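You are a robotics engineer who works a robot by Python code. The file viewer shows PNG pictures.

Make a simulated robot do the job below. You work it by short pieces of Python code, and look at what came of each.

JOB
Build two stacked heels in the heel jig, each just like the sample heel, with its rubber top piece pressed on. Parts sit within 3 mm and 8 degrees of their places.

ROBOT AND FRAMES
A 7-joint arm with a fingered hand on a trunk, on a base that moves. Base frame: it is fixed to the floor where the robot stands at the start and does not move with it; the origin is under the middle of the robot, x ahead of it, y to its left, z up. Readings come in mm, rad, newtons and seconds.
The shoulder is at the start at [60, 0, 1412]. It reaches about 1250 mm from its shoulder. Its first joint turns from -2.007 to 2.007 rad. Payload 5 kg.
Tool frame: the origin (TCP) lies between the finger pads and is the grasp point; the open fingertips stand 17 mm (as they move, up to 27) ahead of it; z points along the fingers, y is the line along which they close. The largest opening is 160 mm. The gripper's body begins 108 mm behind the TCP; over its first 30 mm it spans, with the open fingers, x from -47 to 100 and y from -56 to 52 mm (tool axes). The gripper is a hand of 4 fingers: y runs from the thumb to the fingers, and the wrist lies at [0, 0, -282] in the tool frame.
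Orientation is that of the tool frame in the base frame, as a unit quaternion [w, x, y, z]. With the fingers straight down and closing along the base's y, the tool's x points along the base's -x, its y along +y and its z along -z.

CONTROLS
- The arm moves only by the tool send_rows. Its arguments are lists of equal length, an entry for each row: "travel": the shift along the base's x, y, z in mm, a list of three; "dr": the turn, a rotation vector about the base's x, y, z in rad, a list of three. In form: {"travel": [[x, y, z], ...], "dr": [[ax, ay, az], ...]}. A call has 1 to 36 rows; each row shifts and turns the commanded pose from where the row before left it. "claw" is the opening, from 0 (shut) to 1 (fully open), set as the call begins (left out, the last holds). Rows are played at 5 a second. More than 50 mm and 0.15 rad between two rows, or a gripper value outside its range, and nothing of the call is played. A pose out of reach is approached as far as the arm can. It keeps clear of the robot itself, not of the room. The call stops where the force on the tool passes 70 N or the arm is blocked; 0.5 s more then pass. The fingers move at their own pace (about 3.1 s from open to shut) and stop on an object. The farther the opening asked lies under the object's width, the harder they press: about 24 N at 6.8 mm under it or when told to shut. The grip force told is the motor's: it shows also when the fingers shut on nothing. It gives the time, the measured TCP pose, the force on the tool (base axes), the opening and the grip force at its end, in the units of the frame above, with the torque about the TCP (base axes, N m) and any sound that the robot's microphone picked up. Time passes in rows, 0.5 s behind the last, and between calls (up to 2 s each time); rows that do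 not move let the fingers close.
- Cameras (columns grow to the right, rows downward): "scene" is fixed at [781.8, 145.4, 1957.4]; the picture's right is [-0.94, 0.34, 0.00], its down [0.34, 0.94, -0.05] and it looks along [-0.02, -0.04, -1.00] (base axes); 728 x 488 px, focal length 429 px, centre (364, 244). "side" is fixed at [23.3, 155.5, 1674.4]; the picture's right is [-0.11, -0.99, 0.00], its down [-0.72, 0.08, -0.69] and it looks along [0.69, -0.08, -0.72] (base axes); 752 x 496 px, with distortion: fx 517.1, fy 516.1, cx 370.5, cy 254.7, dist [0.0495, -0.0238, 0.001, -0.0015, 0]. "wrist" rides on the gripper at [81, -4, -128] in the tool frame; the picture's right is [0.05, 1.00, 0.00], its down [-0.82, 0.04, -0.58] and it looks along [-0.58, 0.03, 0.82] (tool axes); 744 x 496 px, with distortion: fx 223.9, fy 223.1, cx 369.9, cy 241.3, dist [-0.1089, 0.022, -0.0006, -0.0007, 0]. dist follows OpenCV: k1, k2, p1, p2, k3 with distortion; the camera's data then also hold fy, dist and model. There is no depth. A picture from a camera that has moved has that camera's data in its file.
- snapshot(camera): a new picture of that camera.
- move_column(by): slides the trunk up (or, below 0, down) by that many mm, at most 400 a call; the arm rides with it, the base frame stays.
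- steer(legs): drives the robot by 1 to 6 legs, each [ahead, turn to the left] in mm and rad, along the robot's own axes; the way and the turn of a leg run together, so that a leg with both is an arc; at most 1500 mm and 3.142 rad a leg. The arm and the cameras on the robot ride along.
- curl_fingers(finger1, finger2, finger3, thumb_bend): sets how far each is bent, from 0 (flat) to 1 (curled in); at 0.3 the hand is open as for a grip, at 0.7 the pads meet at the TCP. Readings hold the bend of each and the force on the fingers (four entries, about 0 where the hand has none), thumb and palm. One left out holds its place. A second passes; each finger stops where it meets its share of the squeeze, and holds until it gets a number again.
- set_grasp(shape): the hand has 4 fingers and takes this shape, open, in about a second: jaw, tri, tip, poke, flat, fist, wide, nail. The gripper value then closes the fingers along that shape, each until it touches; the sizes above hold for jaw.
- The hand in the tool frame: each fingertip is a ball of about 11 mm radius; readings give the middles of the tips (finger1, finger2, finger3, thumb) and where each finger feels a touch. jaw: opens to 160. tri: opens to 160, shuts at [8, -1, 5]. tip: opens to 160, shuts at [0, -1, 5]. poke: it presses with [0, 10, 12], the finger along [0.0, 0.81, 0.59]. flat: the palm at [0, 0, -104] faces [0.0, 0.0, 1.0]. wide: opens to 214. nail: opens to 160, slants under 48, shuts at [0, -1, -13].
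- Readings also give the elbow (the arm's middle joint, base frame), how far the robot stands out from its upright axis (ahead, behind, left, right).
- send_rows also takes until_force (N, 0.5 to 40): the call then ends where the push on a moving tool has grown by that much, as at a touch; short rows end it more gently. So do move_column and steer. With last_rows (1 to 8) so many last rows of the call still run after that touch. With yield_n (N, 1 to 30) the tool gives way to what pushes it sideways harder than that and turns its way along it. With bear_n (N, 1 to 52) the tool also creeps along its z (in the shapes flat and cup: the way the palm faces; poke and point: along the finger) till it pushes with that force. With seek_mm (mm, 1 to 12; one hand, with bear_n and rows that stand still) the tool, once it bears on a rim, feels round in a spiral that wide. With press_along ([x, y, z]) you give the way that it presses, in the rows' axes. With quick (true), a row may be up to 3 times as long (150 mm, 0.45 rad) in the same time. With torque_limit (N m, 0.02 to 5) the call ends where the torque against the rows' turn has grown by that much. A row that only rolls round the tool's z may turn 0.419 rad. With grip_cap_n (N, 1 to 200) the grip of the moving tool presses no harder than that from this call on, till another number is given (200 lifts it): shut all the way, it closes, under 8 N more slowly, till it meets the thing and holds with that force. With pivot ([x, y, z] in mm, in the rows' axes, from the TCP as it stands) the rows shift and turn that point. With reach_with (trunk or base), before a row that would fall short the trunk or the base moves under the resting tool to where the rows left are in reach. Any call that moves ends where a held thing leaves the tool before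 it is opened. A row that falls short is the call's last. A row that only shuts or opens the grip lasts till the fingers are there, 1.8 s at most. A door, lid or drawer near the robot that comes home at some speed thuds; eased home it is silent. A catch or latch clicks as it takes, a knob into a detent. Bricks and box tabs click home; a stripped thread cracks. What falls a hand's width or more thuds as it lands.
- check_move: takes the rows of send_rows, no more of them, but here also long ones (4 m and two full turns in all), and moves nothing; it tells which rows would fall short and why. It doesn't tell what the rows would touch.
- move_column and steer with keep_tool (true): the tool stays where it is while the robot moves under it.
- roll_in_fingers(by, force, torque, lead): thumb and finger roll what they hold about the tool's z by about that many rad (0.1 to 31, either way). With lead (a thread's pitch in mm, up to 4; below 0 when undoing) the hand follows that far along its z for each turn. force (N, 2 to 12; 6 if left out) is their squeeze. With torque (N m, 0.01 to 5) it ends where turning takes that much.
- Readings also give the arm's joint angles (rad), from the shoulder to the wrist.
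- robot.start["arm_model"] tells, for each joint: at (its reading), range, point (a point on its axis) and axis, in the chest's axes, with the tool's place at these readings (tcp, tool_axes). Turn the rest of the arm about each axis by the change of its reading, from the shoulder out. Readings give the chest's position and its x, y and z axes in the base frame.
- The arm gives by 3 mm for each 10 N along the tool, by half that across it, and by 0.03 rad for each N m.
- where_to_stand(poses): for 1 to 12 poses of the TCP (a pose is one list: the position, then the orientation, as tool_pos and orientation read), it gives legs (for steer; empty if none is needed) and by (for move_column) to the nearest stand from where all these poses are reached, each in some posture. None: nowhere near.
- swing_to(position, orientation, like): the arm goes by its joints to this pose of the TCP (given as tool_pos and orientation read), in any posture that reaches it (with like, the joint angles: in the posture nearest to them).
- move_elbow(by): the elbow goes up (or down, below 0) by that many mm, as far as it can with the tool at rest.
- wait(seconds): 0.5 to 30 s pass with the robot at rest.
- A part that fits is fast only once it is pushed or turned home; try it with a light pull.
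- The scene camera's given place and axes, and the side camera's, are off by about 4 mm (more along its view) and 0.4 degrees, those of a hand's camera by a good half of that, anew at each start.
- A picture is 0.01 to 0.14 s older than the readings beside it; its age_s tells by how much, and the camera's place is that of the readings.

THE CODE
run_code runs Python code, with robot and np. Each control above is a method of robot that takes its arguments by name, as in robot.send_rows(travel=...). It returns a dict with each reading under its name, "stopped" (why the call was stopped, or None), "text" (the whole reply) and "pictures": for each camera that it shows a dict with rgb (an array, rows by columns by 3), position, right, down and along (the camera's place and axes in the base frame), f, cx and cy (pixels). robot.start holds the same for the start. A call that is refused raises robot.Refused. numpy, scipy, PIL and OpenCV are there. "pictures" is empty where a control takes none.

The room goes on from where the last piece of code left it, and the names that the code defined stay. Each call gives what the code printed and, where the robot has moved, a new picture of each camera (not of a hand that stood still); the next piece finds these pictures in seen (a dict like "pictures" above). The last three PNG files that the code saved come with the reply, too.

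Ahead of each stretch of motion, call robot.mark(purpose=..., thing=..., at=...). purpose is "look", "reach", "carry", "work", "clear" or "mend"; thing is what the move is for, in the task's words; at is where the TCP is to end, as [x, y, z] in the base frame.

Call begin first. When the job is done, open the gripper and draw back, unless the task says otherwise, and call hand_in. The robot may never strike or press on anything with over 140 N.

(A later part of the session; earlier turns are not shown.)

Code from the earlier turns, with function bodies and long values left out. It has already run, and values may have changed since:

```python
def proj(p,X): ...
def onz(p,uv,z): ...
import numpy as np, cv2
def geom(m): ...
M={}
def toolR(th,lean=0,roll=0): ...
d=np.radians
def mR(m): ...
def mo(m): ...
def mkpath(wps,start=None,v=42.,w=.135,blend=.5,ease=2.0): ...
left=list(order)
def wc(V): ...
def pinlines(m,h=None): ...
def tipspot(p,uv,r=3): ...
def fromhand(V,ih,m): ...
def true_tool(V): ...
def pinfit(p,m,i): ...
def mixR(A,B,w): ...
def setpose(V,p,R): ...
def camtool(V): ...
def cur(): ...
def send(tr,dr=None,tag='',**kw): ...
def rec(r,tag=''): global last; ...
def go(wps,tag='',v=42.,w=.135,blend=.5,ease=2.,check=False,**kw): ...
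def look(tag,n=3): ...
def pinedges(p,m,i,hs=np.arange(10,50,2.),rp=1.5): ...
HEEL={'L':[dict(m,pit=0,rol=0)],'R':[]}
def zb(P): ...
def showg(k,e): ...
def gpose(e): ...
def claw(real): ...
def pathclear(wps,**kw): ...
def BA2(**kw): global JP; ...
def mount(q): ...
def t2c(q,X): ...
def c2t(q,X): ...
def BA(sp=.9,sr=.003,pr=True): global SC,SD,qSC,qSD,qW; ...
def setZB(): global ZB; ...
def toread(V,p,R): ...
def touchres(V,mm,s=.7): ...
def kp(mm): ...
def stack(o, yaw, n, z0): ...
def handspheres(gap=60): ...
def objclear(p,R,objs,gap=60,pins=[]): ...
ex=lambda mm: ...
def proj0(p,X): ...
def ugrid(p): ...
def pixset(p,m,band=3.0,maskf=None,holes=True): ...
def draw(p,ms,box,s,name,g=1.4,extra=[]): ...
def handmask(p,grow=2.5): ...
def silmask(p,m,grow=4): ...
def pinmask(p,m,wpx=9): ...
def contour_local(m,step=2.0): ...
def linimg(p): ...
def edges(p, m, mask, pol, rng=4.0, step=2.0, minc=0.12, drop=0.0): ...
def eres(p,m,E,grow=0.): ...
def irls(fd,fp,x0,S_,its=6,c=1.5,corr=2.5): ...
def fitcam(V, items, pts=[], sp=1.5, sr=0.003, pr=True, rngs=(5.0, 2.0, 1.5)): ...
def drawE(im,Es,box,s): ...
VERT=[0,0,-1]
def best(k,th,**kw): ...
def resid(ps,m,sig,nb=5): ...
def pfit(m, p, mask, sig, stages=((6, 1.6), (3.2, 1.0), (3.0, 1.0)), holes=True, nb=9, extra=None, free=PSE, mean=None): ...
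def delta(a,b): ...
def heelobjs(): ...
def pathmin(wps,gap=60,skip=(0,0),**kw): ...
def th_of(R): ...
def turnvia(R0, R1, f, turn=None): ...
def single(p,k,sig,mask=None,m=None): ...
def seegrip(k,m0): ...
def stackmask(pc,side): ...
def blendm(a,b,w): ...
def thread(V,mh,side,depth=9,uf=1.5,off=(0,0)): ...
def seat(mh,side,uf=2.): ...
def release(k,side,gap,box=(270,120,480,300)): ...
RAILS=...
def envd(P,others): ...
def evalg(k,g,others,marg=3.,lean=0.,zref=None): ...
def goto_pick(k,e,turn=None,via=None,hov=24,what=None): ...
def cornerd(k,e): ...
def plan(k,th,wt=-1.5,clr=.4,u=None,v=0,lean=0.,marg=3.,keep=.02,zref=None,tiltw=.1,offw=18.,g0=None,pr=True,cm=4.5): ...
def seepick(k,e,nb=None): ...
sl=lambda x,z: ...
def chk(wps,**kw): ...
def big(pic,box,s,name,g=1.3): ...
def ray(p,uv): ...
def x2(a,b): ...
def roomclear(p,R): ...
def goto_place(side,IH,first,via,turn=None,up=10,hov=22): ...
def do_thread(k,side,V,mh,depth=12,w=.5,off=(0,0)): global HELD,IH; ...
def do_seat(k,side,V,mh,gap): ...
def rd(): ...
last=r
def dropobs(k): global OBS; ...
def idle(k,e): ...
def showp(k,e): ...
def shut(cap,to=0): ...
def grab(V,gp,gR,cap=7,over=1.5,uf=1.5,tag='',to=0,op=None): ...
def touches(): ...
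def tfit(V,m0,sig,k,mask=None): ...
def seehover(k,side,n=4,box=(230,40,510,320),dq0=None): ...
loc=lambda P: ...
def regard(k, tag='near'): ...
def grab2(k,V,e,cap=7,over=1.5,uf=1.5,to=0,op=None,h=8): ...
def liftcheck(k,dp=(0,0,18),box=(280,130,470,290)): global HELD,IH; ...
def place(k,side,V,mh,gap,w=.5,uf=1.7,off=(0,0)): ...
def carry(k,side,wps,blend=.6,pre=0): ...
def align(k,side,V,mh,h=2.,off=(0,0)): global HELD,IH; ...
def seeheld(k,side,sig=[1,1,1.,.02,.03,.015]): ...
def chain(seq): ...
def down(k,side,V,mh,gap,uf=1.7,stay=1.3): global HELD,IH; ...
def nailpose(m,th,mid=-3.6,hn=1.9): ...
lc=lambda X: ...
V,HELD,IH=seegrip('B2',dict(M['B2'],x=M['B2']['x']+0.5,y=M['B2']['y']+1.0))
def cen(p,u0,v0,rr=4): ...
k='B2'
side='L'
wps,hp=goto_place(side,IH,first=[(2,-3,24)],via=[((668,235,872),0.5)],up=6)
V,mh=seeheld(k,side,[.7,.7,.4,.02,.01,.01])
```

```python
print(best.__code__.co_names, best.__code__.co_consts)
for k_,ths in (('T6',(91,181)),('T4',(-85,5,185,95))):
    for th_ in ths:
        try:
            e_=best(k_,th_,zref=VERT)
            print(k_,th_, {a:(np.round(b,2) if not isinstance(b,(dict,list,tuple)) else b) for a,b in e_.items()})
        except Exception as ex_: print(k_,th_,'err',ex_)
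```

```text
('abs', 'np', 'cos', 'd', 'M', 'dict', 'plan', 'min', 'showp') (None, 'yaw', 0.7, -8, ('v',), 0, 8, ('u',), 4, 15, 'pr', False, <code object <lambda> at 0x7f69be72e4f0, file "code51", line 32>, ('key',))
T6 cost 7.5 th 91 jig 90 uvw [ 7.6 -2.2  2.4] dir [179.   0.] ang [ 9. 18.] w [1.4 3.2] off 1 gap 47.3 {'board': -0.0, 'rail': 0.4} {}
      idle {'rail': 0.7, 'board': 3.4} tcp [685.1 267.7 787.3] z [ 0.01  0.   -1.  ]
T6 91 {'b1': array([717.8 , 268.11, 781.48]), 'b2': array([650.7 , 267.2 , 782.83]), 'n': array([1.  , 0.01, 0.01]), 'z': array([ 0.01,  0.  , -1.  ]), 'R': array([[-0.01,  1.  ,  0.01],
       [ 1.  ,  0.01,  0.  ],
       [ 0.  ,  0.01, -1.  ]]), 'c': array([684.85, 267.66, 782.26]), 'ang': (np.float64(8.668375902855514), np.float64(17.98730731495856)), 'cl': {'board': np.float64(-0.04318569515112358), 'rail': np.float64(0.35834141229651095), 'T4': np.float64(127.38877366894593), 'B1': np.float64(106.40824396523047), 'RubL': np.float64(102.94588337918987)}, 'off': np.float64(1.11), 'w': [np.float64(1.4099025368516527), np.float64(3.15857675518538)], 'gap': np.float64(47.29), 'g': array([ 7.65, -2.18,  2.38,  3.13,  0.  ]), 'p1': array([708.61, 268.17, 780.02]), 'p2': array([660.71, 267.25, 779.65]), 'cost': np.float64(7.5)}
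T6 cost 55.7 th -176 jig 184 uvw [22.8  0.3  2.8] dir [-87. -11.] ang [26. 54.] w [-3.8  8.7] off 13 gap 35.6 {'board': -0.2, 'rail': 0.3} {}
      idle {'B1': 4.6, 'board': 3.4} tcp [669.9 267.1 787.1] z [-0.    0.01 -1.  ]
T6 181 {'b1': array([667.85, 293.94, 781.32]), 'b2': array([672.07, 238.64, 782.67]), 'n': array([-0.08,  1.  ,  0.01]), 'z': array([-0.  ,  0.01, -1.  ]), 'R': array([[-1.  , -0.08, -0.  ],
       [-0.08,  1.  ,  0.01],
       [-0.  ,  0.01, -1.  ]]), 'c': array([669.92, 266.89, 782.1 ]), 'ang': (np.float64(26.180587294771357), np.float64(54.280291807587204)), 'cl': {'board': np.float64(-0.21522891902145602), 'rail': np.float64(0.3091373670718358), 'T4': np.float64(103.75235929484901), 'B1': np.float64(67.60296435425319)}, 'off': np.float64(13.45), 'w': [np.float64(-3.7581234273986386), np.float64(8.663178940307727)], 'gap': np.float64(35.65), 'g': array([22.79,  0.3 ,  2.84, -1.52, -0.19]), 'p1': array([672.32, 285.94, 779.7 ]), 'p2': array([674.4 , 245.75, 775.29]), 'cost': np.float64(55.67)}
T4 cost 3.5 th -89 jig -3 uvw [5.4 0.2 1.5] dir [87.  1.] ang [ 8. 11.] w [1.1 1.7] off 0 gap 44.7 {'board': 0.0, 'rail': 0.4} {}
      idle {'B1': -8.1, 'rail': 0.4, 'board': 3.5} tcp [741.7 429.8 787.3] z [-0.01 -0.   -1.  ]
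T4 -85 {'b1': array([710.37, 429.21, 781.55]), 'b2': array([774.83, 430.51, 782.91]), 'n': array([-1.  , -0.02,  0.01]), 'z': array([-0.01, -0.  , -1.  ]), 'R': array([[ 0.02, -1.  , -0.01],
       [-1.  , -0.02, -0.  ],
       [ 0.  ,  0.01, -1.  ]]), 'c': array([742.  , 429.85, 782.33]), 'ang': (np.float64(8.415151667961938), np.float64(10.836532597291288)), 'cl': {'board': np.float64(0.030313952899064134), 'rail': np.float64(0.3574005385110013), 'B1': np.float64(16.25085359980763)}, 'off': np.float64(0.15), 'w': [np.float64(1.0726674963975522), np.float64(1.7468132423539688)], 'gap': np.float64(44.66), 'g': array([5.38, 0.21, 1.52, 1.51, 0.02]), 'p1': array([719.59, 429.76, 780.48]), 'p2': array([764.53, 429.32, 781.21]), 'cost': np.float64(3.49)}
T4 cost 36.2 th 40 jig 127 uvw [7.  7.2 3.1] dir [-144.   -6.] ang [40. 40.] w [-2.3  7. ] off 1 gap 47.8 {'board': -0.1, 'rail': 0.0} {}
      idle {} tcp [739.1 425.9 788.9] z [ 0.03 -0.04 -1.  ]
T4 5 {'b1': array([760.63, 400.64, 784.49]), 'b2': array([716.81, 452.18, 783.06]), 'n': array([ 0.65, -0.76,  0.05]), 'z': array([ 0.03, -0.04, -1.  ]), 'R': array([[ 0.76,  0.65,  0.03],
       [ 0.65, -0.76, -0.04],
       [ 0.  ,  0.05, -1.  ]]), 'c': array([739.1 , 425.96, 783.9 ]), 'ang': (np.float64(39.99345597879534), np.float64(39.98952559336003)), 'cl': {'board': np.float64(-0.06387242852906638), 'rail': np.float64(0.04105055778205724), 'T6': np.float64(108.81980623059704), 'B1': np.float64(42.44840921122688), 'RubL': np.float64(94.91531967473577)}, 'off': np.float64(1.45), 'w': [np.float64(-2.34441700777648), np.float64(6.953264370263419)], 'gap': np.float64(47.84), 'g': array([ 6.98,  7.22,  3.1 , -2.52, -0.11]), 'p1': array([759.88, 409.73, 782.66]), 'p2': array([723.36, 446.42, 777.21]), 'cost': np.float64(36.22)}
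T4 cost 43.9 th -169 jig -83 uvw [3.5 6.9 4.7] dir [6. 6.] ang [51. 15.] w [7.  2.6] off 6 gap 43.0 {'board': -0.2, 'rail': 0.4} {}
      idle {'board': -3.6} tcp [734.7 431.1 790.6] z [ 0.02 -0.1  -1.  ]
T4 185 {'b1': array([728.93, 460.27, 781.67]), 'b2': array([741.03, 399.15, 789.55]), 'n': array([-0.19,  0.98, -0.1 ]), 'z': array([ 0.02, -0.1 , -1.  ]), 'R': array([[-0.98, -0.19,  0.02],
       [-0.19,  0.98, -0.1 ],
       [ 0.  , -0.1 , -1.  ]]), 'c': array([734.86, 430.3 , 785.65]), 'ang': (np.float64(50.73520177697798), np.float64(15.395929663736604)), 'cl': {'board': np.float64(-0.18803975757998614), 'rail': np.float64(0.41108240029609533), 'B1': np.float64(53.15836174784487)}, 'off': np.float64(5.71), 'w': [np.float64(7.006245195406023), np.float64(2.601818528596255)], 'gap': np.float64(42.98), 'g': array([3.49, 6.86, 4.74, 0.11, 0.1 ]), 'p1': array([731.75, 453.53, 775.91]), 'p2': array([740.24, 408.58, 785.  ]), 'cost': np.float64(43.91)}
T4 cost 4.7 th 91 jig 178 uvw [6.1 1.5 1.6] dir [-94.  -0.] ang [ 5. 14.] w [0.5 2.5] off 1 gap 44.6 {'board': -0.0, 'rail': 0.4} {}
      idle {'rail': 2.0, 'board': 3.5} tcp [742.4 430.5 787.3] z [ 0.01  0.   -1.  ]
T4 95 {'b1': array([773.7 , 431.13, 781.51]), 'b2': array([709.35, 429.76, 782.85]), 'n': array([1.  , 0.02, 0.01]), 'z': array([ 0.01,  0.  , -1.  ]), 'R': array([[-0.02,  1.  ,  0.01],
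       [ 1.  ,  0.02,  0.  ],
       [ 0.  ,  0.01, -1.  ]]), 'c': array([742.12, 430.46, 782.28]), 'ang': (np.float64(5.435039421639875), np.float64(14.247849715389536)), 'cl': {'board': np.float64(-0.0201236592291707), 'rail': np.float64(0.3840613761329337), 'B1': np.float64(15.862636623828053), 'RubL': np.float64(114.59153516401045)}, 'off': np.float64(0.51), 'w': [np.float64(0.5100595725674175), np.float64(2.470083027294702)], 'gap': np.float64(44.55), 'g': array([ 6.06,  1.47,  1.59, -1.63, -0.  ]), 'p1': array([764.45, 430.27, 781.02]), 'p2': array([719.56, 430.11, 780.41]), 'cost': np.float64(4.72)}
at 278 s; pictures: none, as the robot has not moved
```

```python
k='T6'
e=best(k,91,zref=VERT)
# clearance at right heel, lengthwise
for zz in (831,845,865):
    pp=np.array([709.5,-56.0,zz]); RR=toolR(d(90),0)
    print(zz, pathmin([(pp+np.array([0,0,1.]),RR),(pp,RR)],gap=60,start=(pp+np.array([0,0,2.]),RR))[-1])
wps,gp=goto_pick(k,e,via=[((707,75,880),0.1),((695,190,860),0.6)])
print([ (np.round(w[0],1).tolist(), round(float(th_of(w[1])),1)) for w in wps])
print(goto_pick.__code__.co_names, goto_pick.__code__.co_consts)
chk(wps,blend=.8); print(pathmin(wps,gap=42,blend=.8))
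```

```text
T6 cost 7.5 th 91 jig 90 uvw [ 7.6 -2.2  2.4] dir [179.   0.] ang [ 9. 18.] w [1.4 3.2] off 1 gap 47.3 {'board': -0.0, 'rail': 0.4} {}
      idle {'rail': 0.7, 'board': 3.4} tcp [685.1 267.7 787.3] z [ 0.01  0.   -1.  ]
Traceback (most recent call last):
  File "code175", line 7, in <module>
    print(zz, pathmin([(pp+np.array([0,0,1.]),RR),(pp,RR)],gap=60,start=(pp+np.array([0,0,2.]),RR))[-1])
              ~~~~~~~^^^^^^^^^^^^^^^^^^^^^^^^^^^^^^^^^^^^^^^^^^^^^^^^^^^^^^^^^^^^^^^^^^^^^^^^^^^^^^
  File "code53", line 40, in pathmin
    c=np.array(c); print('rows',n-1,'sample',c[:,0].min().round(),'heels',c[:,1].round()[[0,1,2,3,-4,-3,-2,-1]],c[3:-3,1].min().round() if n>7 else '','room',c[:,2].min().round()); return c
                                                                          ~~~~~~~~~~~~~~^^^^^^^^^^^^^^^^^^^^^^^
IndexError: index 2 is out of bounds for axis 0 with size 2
at 278 s; pictures: none, as the robot has not moved
```

```python
pp=np.array([709.5,-56.0,831]); RR=toolR(d(90),0)
print(pathmin([(pp,RR)],gap=60,start=(pp+np.array([0,0,50.]),RR),v=10.))
print(handspheres(60))
wps,gp=goto_pick(k,e,via=[((707,75,880),0.1),((695,190,860),0.6)])
print([ (np.round(w[0],1).tolist(), round(float(th_of(w[1])),1)) for w in wps])
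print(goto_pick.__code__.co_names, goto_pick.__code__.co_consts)
chk(wps,blend=.8); print(pathmin(wps,gap=42,blend=.8))
```

```text
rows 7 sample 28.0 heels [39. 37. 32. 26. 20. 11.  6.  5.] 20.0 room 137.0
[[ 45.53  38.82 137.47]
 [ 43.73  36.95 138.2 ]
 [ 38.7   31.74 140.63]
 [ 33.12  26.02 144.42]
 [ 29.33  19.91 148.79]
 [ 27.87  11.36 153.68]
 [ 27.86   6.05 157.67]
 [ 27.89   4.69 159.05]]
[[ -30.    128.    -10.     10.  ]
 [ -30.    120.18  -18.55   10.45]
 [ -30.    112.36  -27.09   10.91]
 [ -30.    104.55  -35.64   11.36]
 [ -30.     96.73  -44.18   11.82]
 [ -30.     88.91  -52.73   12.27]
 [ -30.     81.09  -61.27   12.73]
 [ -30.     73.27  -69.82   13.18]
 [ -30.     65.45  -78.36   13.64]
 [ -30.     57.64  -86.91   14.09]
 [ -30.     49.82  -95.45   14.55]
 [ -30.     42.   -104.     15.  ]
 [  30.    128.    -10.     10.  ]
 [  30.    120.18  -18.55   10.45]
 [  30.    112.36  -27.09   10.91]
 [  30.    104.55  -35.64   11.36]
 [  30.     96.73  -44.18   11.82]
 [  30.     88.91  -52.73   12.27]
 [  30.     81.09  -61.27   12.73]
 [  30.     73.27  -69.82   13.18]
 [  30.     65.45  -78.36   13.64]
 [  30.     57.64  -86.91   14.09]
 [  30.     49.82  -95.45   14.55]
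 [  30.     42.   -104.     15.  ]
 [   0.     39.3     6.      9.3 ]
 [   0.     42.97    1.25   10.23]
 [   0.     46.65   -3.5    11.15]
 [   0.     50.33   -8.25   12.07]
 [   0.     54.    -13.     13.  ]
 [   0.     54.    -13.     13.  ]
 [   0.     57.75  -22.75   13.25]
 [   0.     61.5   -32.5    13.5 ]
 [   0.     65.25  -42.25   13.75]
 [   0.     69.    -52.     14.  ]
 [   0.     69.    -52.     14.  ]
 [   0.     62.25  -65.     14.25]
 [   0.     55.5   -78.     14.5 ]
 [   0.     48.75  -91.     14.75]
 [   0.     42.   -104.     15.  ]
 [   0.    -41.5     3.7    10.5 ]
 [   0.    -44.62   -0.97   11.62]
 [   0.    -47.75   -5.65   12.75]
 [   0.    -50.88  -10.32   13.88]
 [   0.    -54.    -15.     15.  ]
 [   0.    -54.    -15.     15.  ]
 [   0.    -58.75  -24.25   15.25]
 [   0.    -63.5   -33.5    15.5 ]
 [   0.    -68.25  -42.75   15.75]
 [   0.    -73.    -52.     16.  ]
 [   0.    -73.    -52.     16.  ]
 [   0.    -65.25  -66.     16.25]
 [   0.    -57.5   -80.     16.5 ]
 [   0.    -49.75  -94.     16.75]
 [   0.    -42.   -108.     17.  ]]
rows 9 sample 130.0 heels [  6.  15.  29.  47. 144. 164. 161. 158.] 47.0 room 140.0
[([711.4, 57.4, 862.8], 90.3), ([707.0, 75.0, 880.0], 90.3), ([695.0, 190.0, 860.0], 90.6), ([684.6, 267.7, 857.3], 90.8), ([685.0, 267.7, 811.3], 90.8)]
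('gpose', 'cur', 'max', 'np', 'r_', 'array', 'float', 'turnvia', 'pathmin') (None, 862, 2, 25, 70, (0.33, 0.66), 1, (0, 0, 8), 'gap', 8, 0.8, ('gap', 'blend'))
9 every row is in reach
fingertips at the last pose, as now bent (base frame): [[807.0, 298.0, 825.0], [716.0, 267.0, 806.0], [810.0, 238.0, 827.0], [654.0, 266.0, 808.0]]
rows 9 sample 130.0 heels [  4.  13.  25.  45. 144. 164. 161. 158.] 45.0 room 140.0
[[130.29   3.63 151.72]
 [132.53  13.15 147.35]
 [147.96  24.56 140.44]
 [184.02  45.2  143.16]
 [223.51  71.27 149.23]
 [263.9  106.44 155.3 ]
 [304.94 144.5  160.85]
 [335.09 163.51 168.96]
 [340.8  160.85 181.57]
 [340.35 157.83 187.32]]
at 278 s; pictures: scene, wrist, side
```

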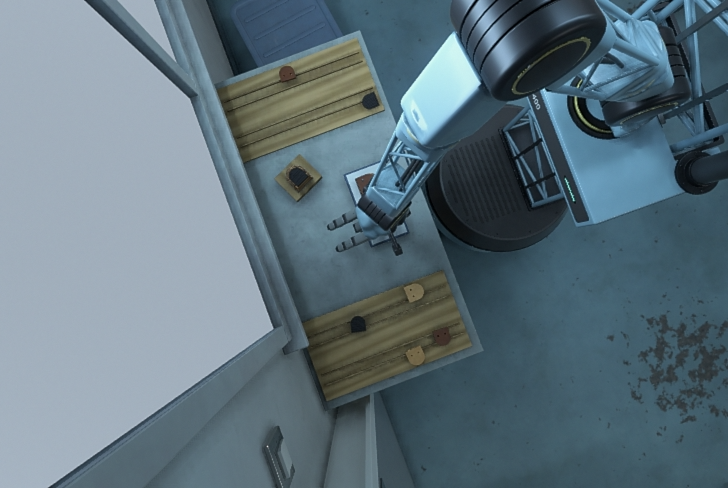

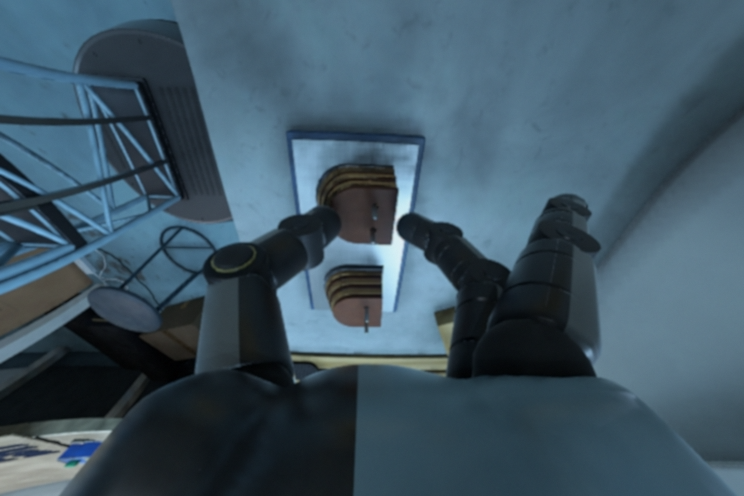

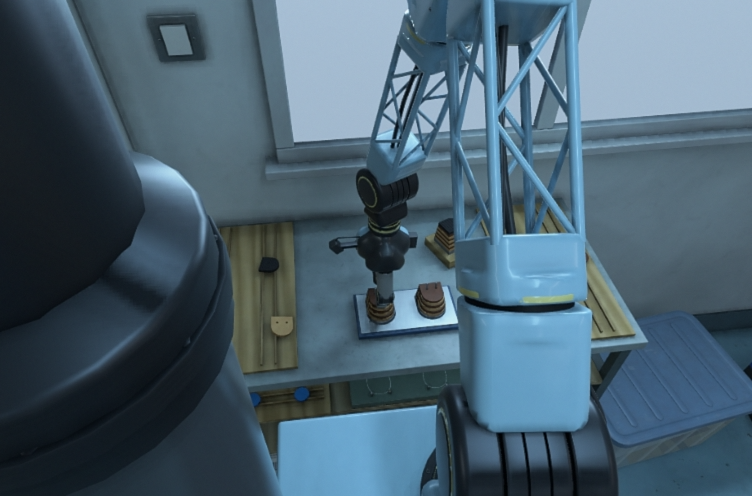

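```python
wps2=[wps[0],(np.array([706.,95.,878.]),wps[1][1]),(np.array([692.,215.,858.]),wps[2][1]),(np.array([685.,267.7,838.]),wps[3][1]),wps[4]]
pathmin(wps2,gap=57,blend=.8)
robot.mark(purpose="reach",thing="leather lift (tan, seventh layer of the right heel)",at=[float(x) for x in gp])
r=go(wps2,'to T6',blend=.8,claw=claw(57))
R0_=list(RAILS); V=seepick(k,e); RAILS[:]=R0_
e=plan(k,91,zref=VERT,g0=e['g'],v=e['g'][1]) if False else best(k,91,zref=VERT)
print(M[k])
```

```text
rows 9 sample 130.0 heels [  7.  14.  28.  47. 135. 155. 158. 158.] 47.0 room 141.0
[to T6] t=280.5 stop=None pos=[687.5, 264.1, 812.7] dev=[ 2.5 -3.6  1.4  7.  -0.3 -2.3] F=[-0.5, -0.6, 0.0] gap=52.1 grip=0.0 f2=[ 0.5 37.8  5.2] th=[  0.  -39.1   3.9] ff=[0.1, 0.0, 0.0, 0.0, 0.0, 0.0] q=[-0.38  0.77  0.14  2.09 -0.34  0.29  0.8 ] {}
T6 d=[0.6 1.2 1. ] [ 0.2  0.1 -0.3] rms=2.2 sd=[0.05 0.19 0.42 0.14 0.32 0.24]
jig shift [0.04 0.07 0.05]
dq [-0.31 -0.7  -0.58 -0.8   0.48 -1.09] mount [ 0.19  1.2  -0.98]
ZB 769.1 B2 775.2
T6 cost 7.1 th 91 jig 90 uvw [ 8.8 -2.1  2.3] dir [179.   0.] ang [ 8. 17.] w [1.4 3. ] off 1 gap 47.3 {'board': -0.1, 'rail': 0.3} {}
      idle {'rail': 0.7, 'board': 3.4} tcp [685.2 267.7 787.3] z [ 0.01  0.   -1.  ]
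{'x': np.float64(692.9282178564013), 'y': np.float64(266.2924095449295), 'z': np.float64(779.6709757937633), 'yaw': np.float64(-3.1165455135943465), 'pit': np.float64(0.008202046247971533), 'rol': np.float64(-0.20245011741003965), 'W': 44.75, 'L': 47.989999999999995, 'a': 15.8, 't': 5.9, 'e': 1, 'rms': 3.021878304984417, 'sigs': [0.4, 0.5], 'rh': 2.6}
at 280 s; pictures: scene, wrist, side, a.png
```

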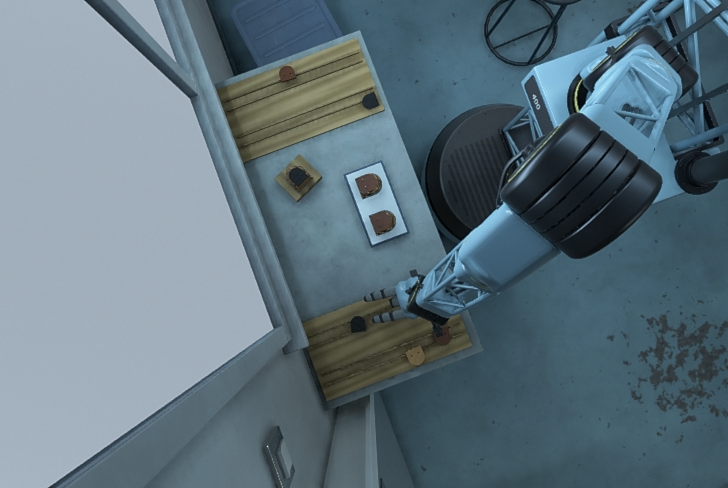

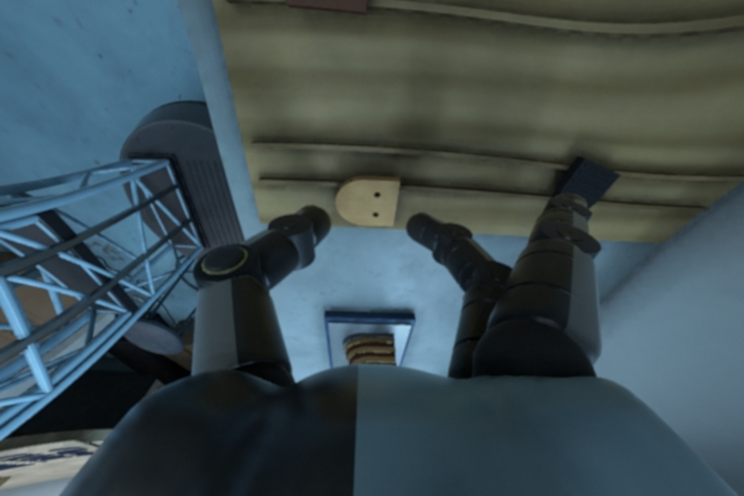

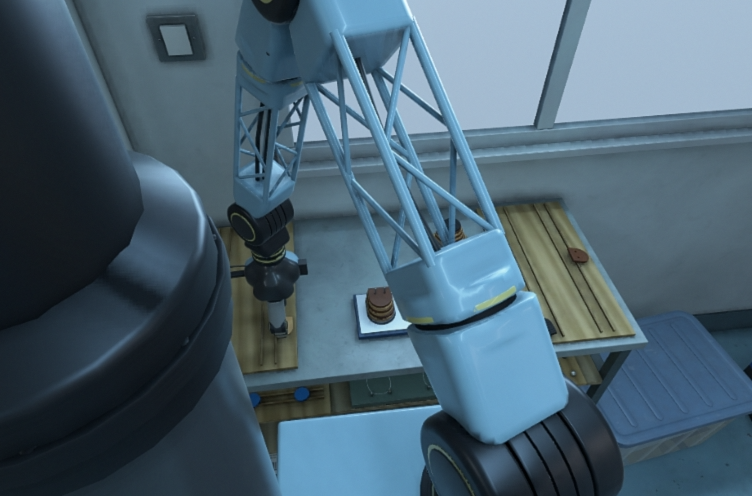

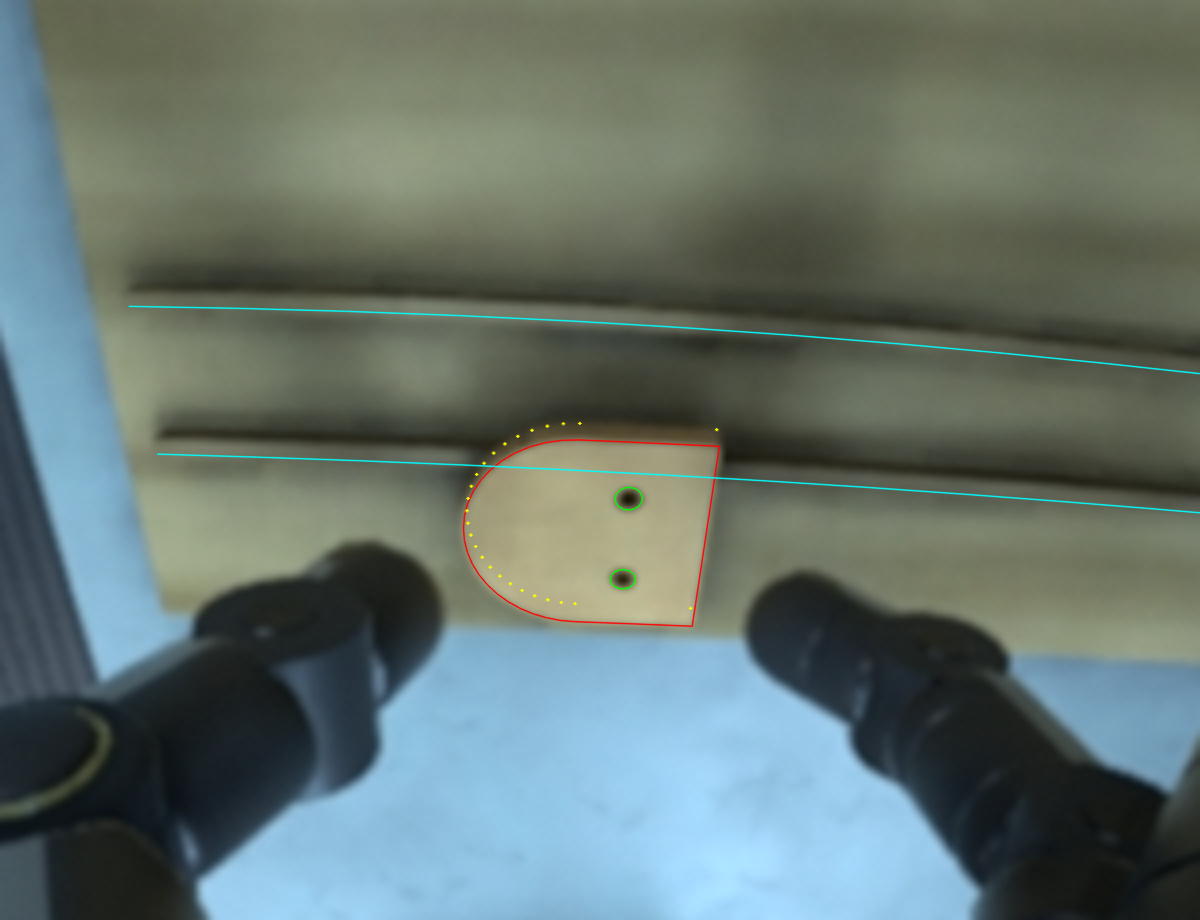

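```python
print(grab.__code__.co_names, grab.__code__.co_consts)
e=plan(k,91,zref=VERT,g0=e['g'],v=-0.5,clr=1.3)
gp,gR=gpose(e); print(gp)
```

```text
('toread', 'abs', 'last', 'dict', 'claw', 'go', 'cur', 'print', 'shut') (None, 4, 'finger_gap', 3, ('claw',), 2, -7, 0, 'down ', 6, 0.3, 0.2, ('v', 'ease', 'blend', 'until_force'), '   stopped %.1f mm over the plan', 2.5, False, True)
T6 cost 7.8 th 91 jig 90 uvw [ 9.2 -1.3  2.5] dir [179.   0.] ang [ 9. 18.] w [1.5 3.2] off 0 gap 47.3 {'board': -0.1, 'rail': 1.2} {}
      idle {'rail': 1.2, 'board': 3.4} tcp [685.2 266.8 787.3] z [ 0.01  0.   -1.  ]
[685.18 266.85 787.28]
at 280 s; pictures: none, as the robot has not moved
```

```python
robot.mark(purpose="reach",thing="leather lift (tan, seventh layer of the right heel)",at=[float(x) for x in gp])
ok=grab(V,gp,gR,cap=7,tag=k,op=e['gap']+9)
print(ok)
if ok:
    if min(last['finger forces'][1],last['finger forces'][4])<4.5: shut(7)
    V,HELD,IH=seegrip(k,M[k])
```

```text
[down T6] t=282.3 stop=stopped in row 5: the force on the tool changed by as much a pos=[685.6, 269.3, 787.9] dev=[-0.   1.6 -0.1 -5.1  2.9 -1.9] F=[0.1, -0.2, 1.3] gap=52.7 grip=0.2 f2=[ 0.5 37.8  5.2] th=[  0.  -39.1   3.9] ff=[0.0, 0.0, 0.0, 0.0, 1.5, 0.0] q=[-0.42  0.82  0.12  2.07 -0.34  0.26  0.81] {'touch': [None, None, None, [5.8, -42.0, 16.4]]}
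   stopped 0.2 mm over the plan
[close] t=283.0 stop=None pos=[685.3, 269.3, 788.2] dev=[-0.3  1.1  0.2 -3.6  2.  -1.4] F=[-0.4, -1.2, 1.6] gap=44.5 grip=6.3 f2=[-0.2 33.2  6.6] th=[  0.2 -35.9   3.6] ff=[0.0, 1.2, 0.1, 0.0, 2.7, 0.0] q=[-0.42  0.82  0.12  2.07 -0.34  0.27  0.81] {'mean force': [-0.35, -0.4, 1.52], 'touch': [None, [0.4, 24.2, 8.4], None, [3.2, -33.3, 12.5]]}
   idle [[30.0, 120.0, -12.0], [-30.0, 122.0, -12.0]]
   touch angles [16, 39]
True
[close] t=283.7 stop=None pos=[685.5, 269.3, 787.8] dev=[-0.   0.8 -0.2 -2.5  1.4 -0.9] F=[-0.1, -0.9, 1.1] gap=44.1 grip=7.1 f2=[-0.1 31.5  6.4] th=[ -0.4 -34.5   3.5] ff=[0.1, 5.9, 0.1, 0.0, 6.6, 0.0] q=[-0.42  0.82  0.11  2.07 -0.34  0.26  0.81] {'mean force': [-0.6, -0.1, 1.12], 'touch': [None, [-0.4, 23.6, 7.2], None, [0.9, -25.9, 8.5]]}
   idle [[30.0, 108.0, -2.0], [-30.0, 104.0, 1.0]]
   touch angles [8, 23]
T6 d=[-1.1  0.   1.8] [ 0.3 -0.4 -0.9] rms=2.1 sd=[0.05 0.21 0.34 0.13 0.24 0.2 ]
   in hand [-2.02  7.21  6.12] touch in part [array([-16.4,  -1.1,  -1.3]), array([33. , -2.8, -3.2])]
at 284 s; pictures: scene, wrist, side, a.png
```

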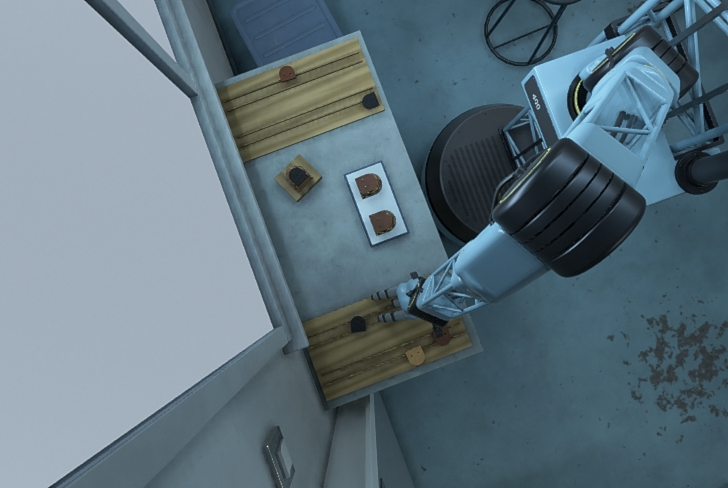

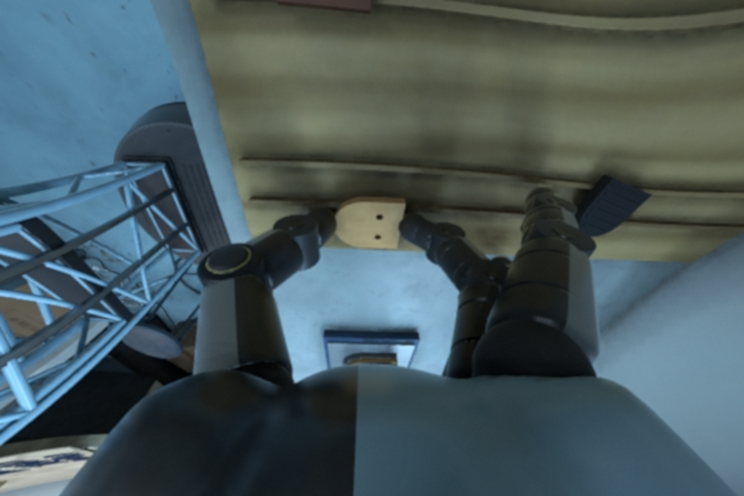

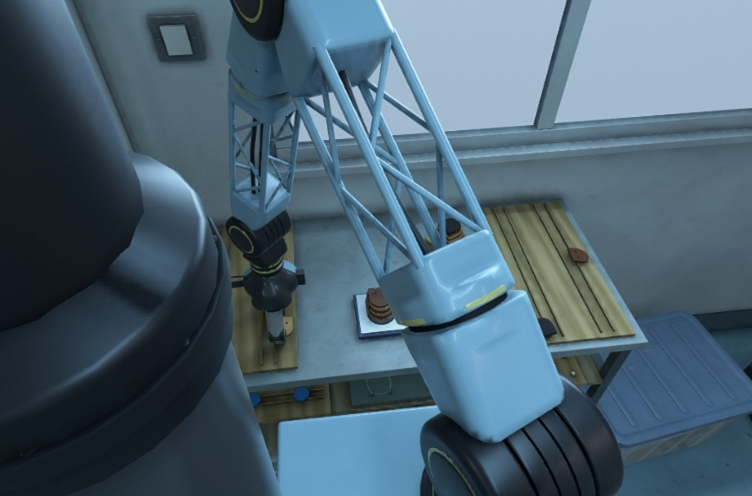

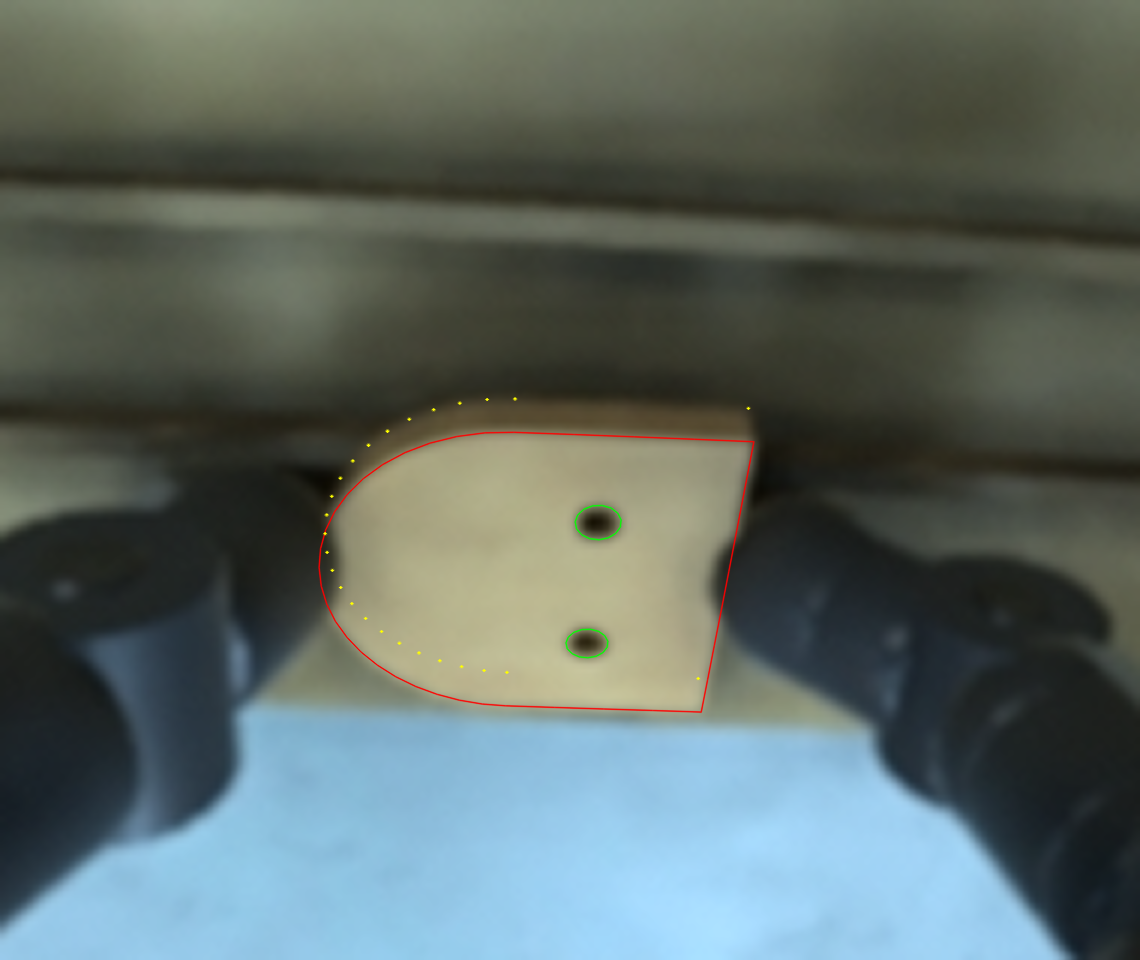

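```python
side='R'
IH=(IH[0]+np.array([0,0,1.2]),IH[1])
wps,hp=goto_place(side,IH,first=[(0,0,26)],via=[((697,170,872),0.5),((706,40,882),0.9)],up=6)
print([ (np.round(w[0],1).tolist(), round(float(th_of(w[1])),1)) for w in wps])
chk(wps,blend=0.6)
print(pathmin(wps,gap=48,blend=0.6))
Y,Rr=mkpath(wps,blend=0.6)[:2]
print(np.round(Y,0))
```

```text
hover [710.1 -51.  855.8] 89.9 [ 0.01 -0.22 -0.98]
[([685.0, 269.1, 814.0], 90.8), ([697.0, 170.0, 872.0], 90.4), ([706.0, 40.0, 882.0], 90.0), ([710.1, -51.0, 877.8], 89.9), ([710.1, -51.0, 855.8], 89.9)]
12 every row is in reach
fingertips at the last pose, as now bent (base frame): [[817.0, -21.0, 852.0], [740.0, -52.0, 850.0], [814.0, -80.0, 862.0], [674.0, -52.0, 852.0]]
rows 12 sample 40.0 heels [153. 155. 152. 135.  52.  32.  23.  19.] 33.0 room 137.0
[[341.04 153.46 201.55]
 [340.68 154.96 196.02]
 [331.43 152.2  182.31]
 [300.71 134.92 167.97]
 [267.72 107.76 155.74]
 [234.18  80.07 147.94]
 [197.67  53.39 144.5 ]
 [161.85  32.56 141.39]
 [127.5   33.81 138.7 ]
 [ 94.28  52.1  137.4 ]
 [ 63.43  32.41 136.82]
 [ 45.11  22.76 140.35]
 [ 40.18  19.2  142.98]]
[[685. 269. 788.]
 [685. 269. 797.]
 [686. 258. 818.]
 [690. 227. 839.]
 [694. 193. 859.]
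 [698. 157. 872.]
 [701. 118. 876.]
 [703.  80. 879.]
 [706.  41. 881.]
 [708.   2. 880.]
 [709. -36. 877.]
 [710. -50. 863.]
 [710. -51. 856.]]
at 284 s; pictures: scene, wrist, side
```

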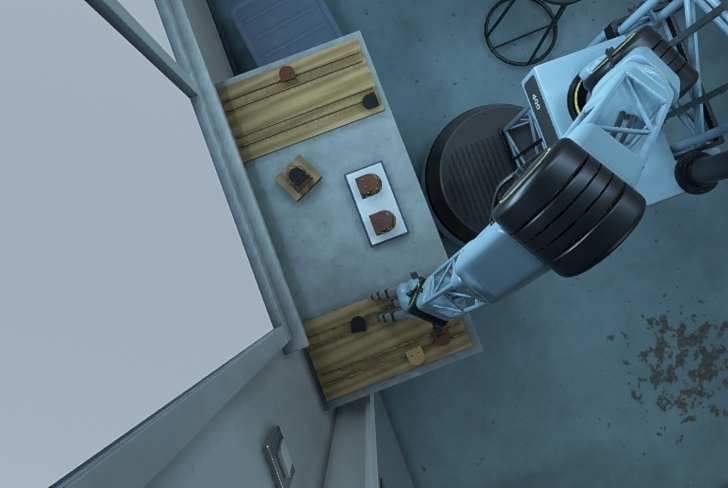

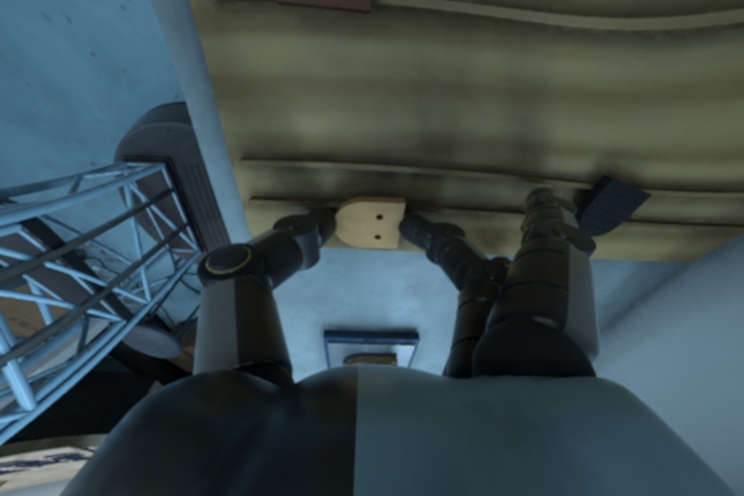

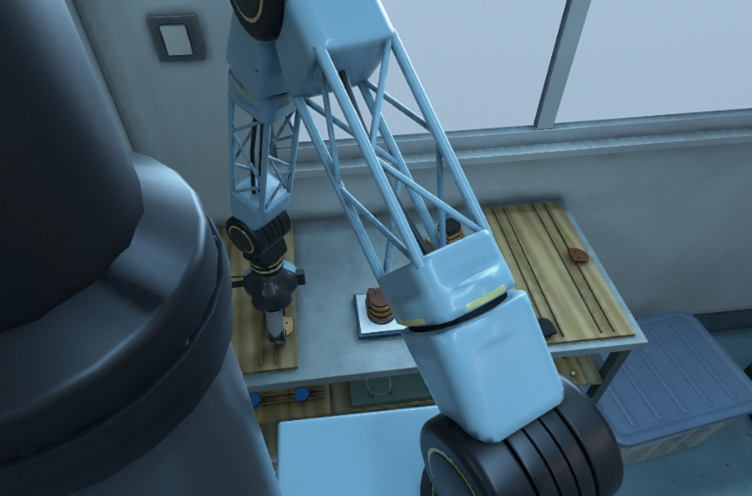

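```python
wps[-1]=(wps[-1][0]+np.array([0,0,1.5]),wps[-1][1])
robot.mark(purpose="carry",thing="leather lift (tan, seventh layer of the right heel)",at=[float(x) for x in wps[-1][0]])
r=carry(k,side,wps)
V,mh=seehover(k,side)
print(fromhand(V,IH,HELD))
```

```text
[carry T6] t=286.5 stop=None pos=[707.9, -52.2, 853.8] dev=[-2.2 -1.2 -3.5 -0.8  0.1  5.1] F=[0.4, -0.1, 0.3] gap=43.9 grip=6.3 f2=[-0.1 31.5  6.4] th=[ -0.4 -34.5   3.5] ff=[0.1, 5.8, 0.0, 0.1, 5.4, 0.0] q=[-0.11  0.66 -0.1   2.21 -0.55  0.31  0.55] {'touch': [None, [-0.1, 22.7, 7.6], None, [0.3, -24.9, 7.5]]}
dq [ 0.79  0.01  0.87  2.22 -0.56  2.95  0.1 ] +- [0.56 1.5  0.52 2.36 2.79 0.78] rms 0.32 [153]
   touch n 1 [[-0.1, 22.7, 7.6], [0.3, -24.9, 7.5]] h [-0.4 -0.4]
held d=[ 0.3 -0.8 -0.3] [0.1 0.3 0.2] rms=7.1 sd=[0.04 0.21 0.23 0.15 0.26 0.17]
held x=716.8 y=-56.1 z=847.4 W=44.8 L=48.0 a=15.8 t=5.9 yaw=-178.5 pit=0.4 rol=0.1 e=1.00 rms=7.1 [0.4 0.5]
{'x': np.float64(716.5160679421691), 'y': np.float64(-55.29863898764888), 'z': np.float64(847.6925147348633), 'yaw': np.float64(-3.1180960941371194), 'pit': np.float64(0.000764070436062747), 'rol': np.float64(-0.0016496976983146894), 'W': 44.75, 'L': 47.989999999999995, 'a': 15.8, 't': 5.9, 'e': 1, 'rms': 2.1215473389565376, 'sigs': [0.4, 0.5], 'rh': 2.6, 'sd': array([0.05, 0.21, 0.34, 0.  , 0.  , 0.  ])}
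at 287 s; pictures: scene, wrist, side, a.png
```

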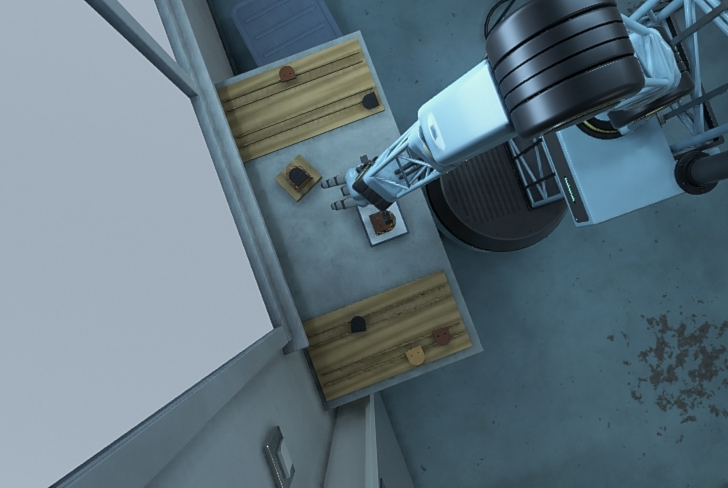

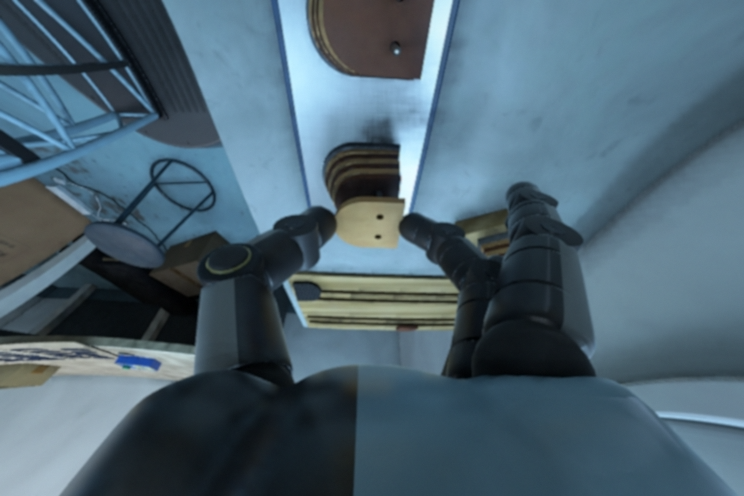

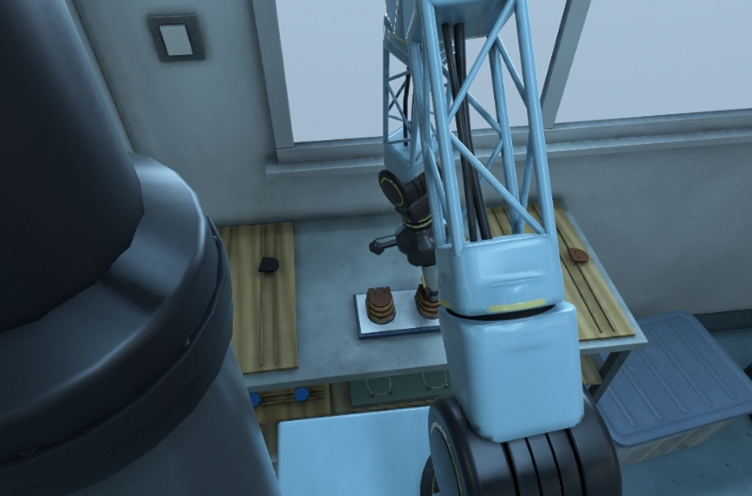

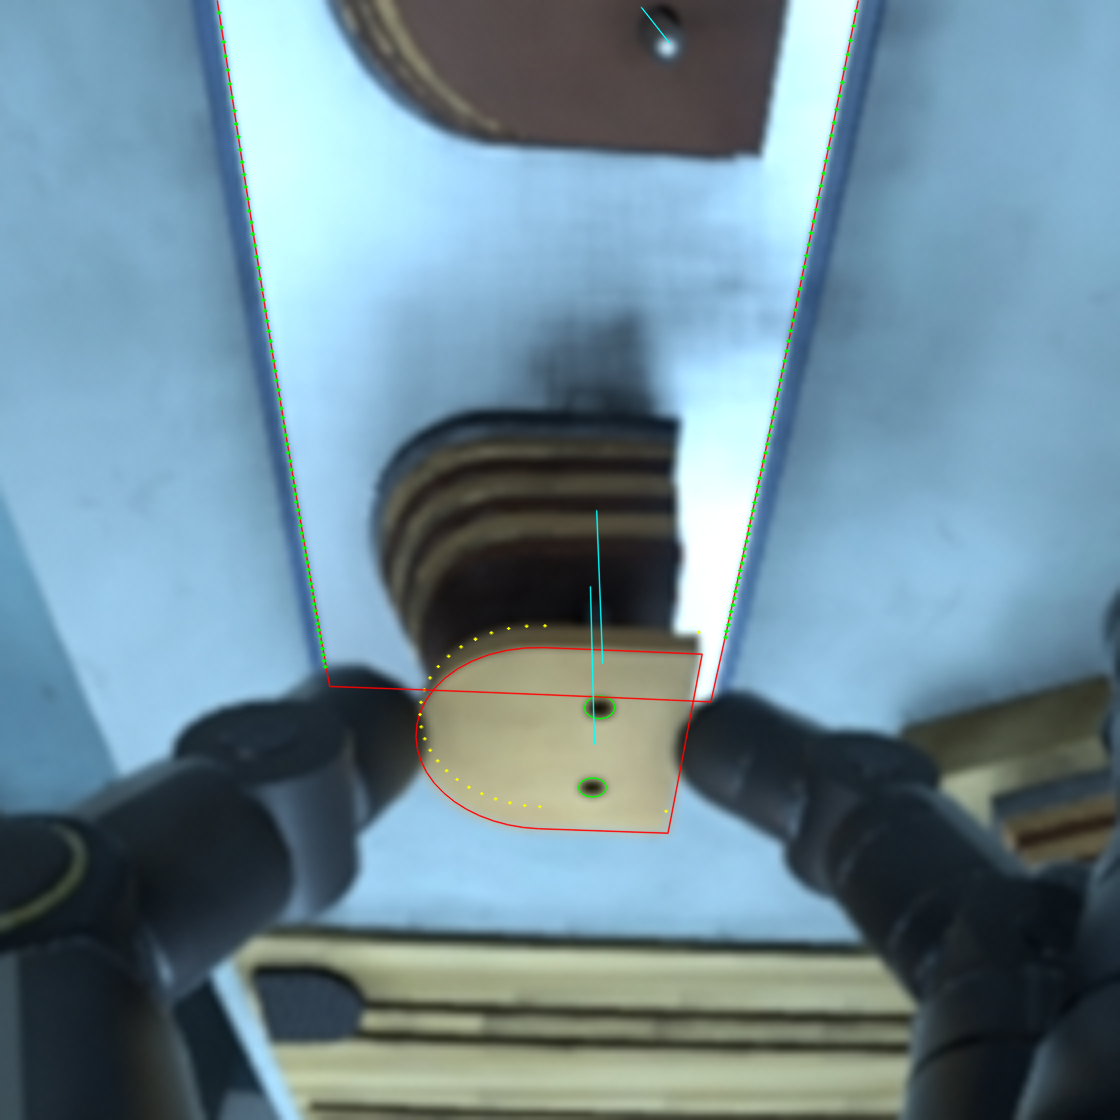

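```python
pc=wc(V)
def tips3(side,h=54.5):
    b=HEEL[side][0]; return [mo(b)+mR(b)@np.array([0,s*9.0,0])+np.array([0,0,h]) for s in (-1,1)]
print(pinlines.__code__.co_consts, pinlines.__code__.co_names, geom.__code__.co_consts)
print(pinlines(HEEL['L'][0]))
for X in tips3('L'):
    uv=proj(pc,X[None])[0]; print(X,uv)
    try:
        s_=tipspot(pc,uv+np.array([0,1.]),3); print('spot',s_, onz(pc,np.array(s_[:2]),X[2])-X)
    except Exception as ex_: print(ex_)
draw(pc,HEEL['L'][-1:]+HEEL['R'][:1]+HEEL['R'][-1:]+[mh],(290,0,460,260),5,'a.png',1.3,extra=pinlines(HEEL['L'][0],54.5)+pinlines(HEEL['R'][0],54.5))
```

```text
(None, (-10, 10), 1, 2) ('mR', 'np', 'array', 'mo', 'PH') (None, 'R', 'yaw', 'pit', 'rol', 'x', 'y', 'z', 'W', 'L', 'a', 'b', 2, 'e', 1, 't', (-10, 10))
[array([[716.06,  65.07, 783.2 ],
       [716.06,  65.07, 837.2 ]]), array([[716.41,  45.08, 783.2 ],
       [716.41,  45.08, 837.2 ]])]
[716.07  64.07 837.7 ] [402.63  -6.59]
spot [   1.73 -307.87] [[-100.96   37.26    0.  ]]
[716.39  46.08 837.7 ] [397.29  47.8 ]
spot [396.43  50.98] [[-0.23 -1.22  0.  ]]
at 287 s; pictures: a.png
```

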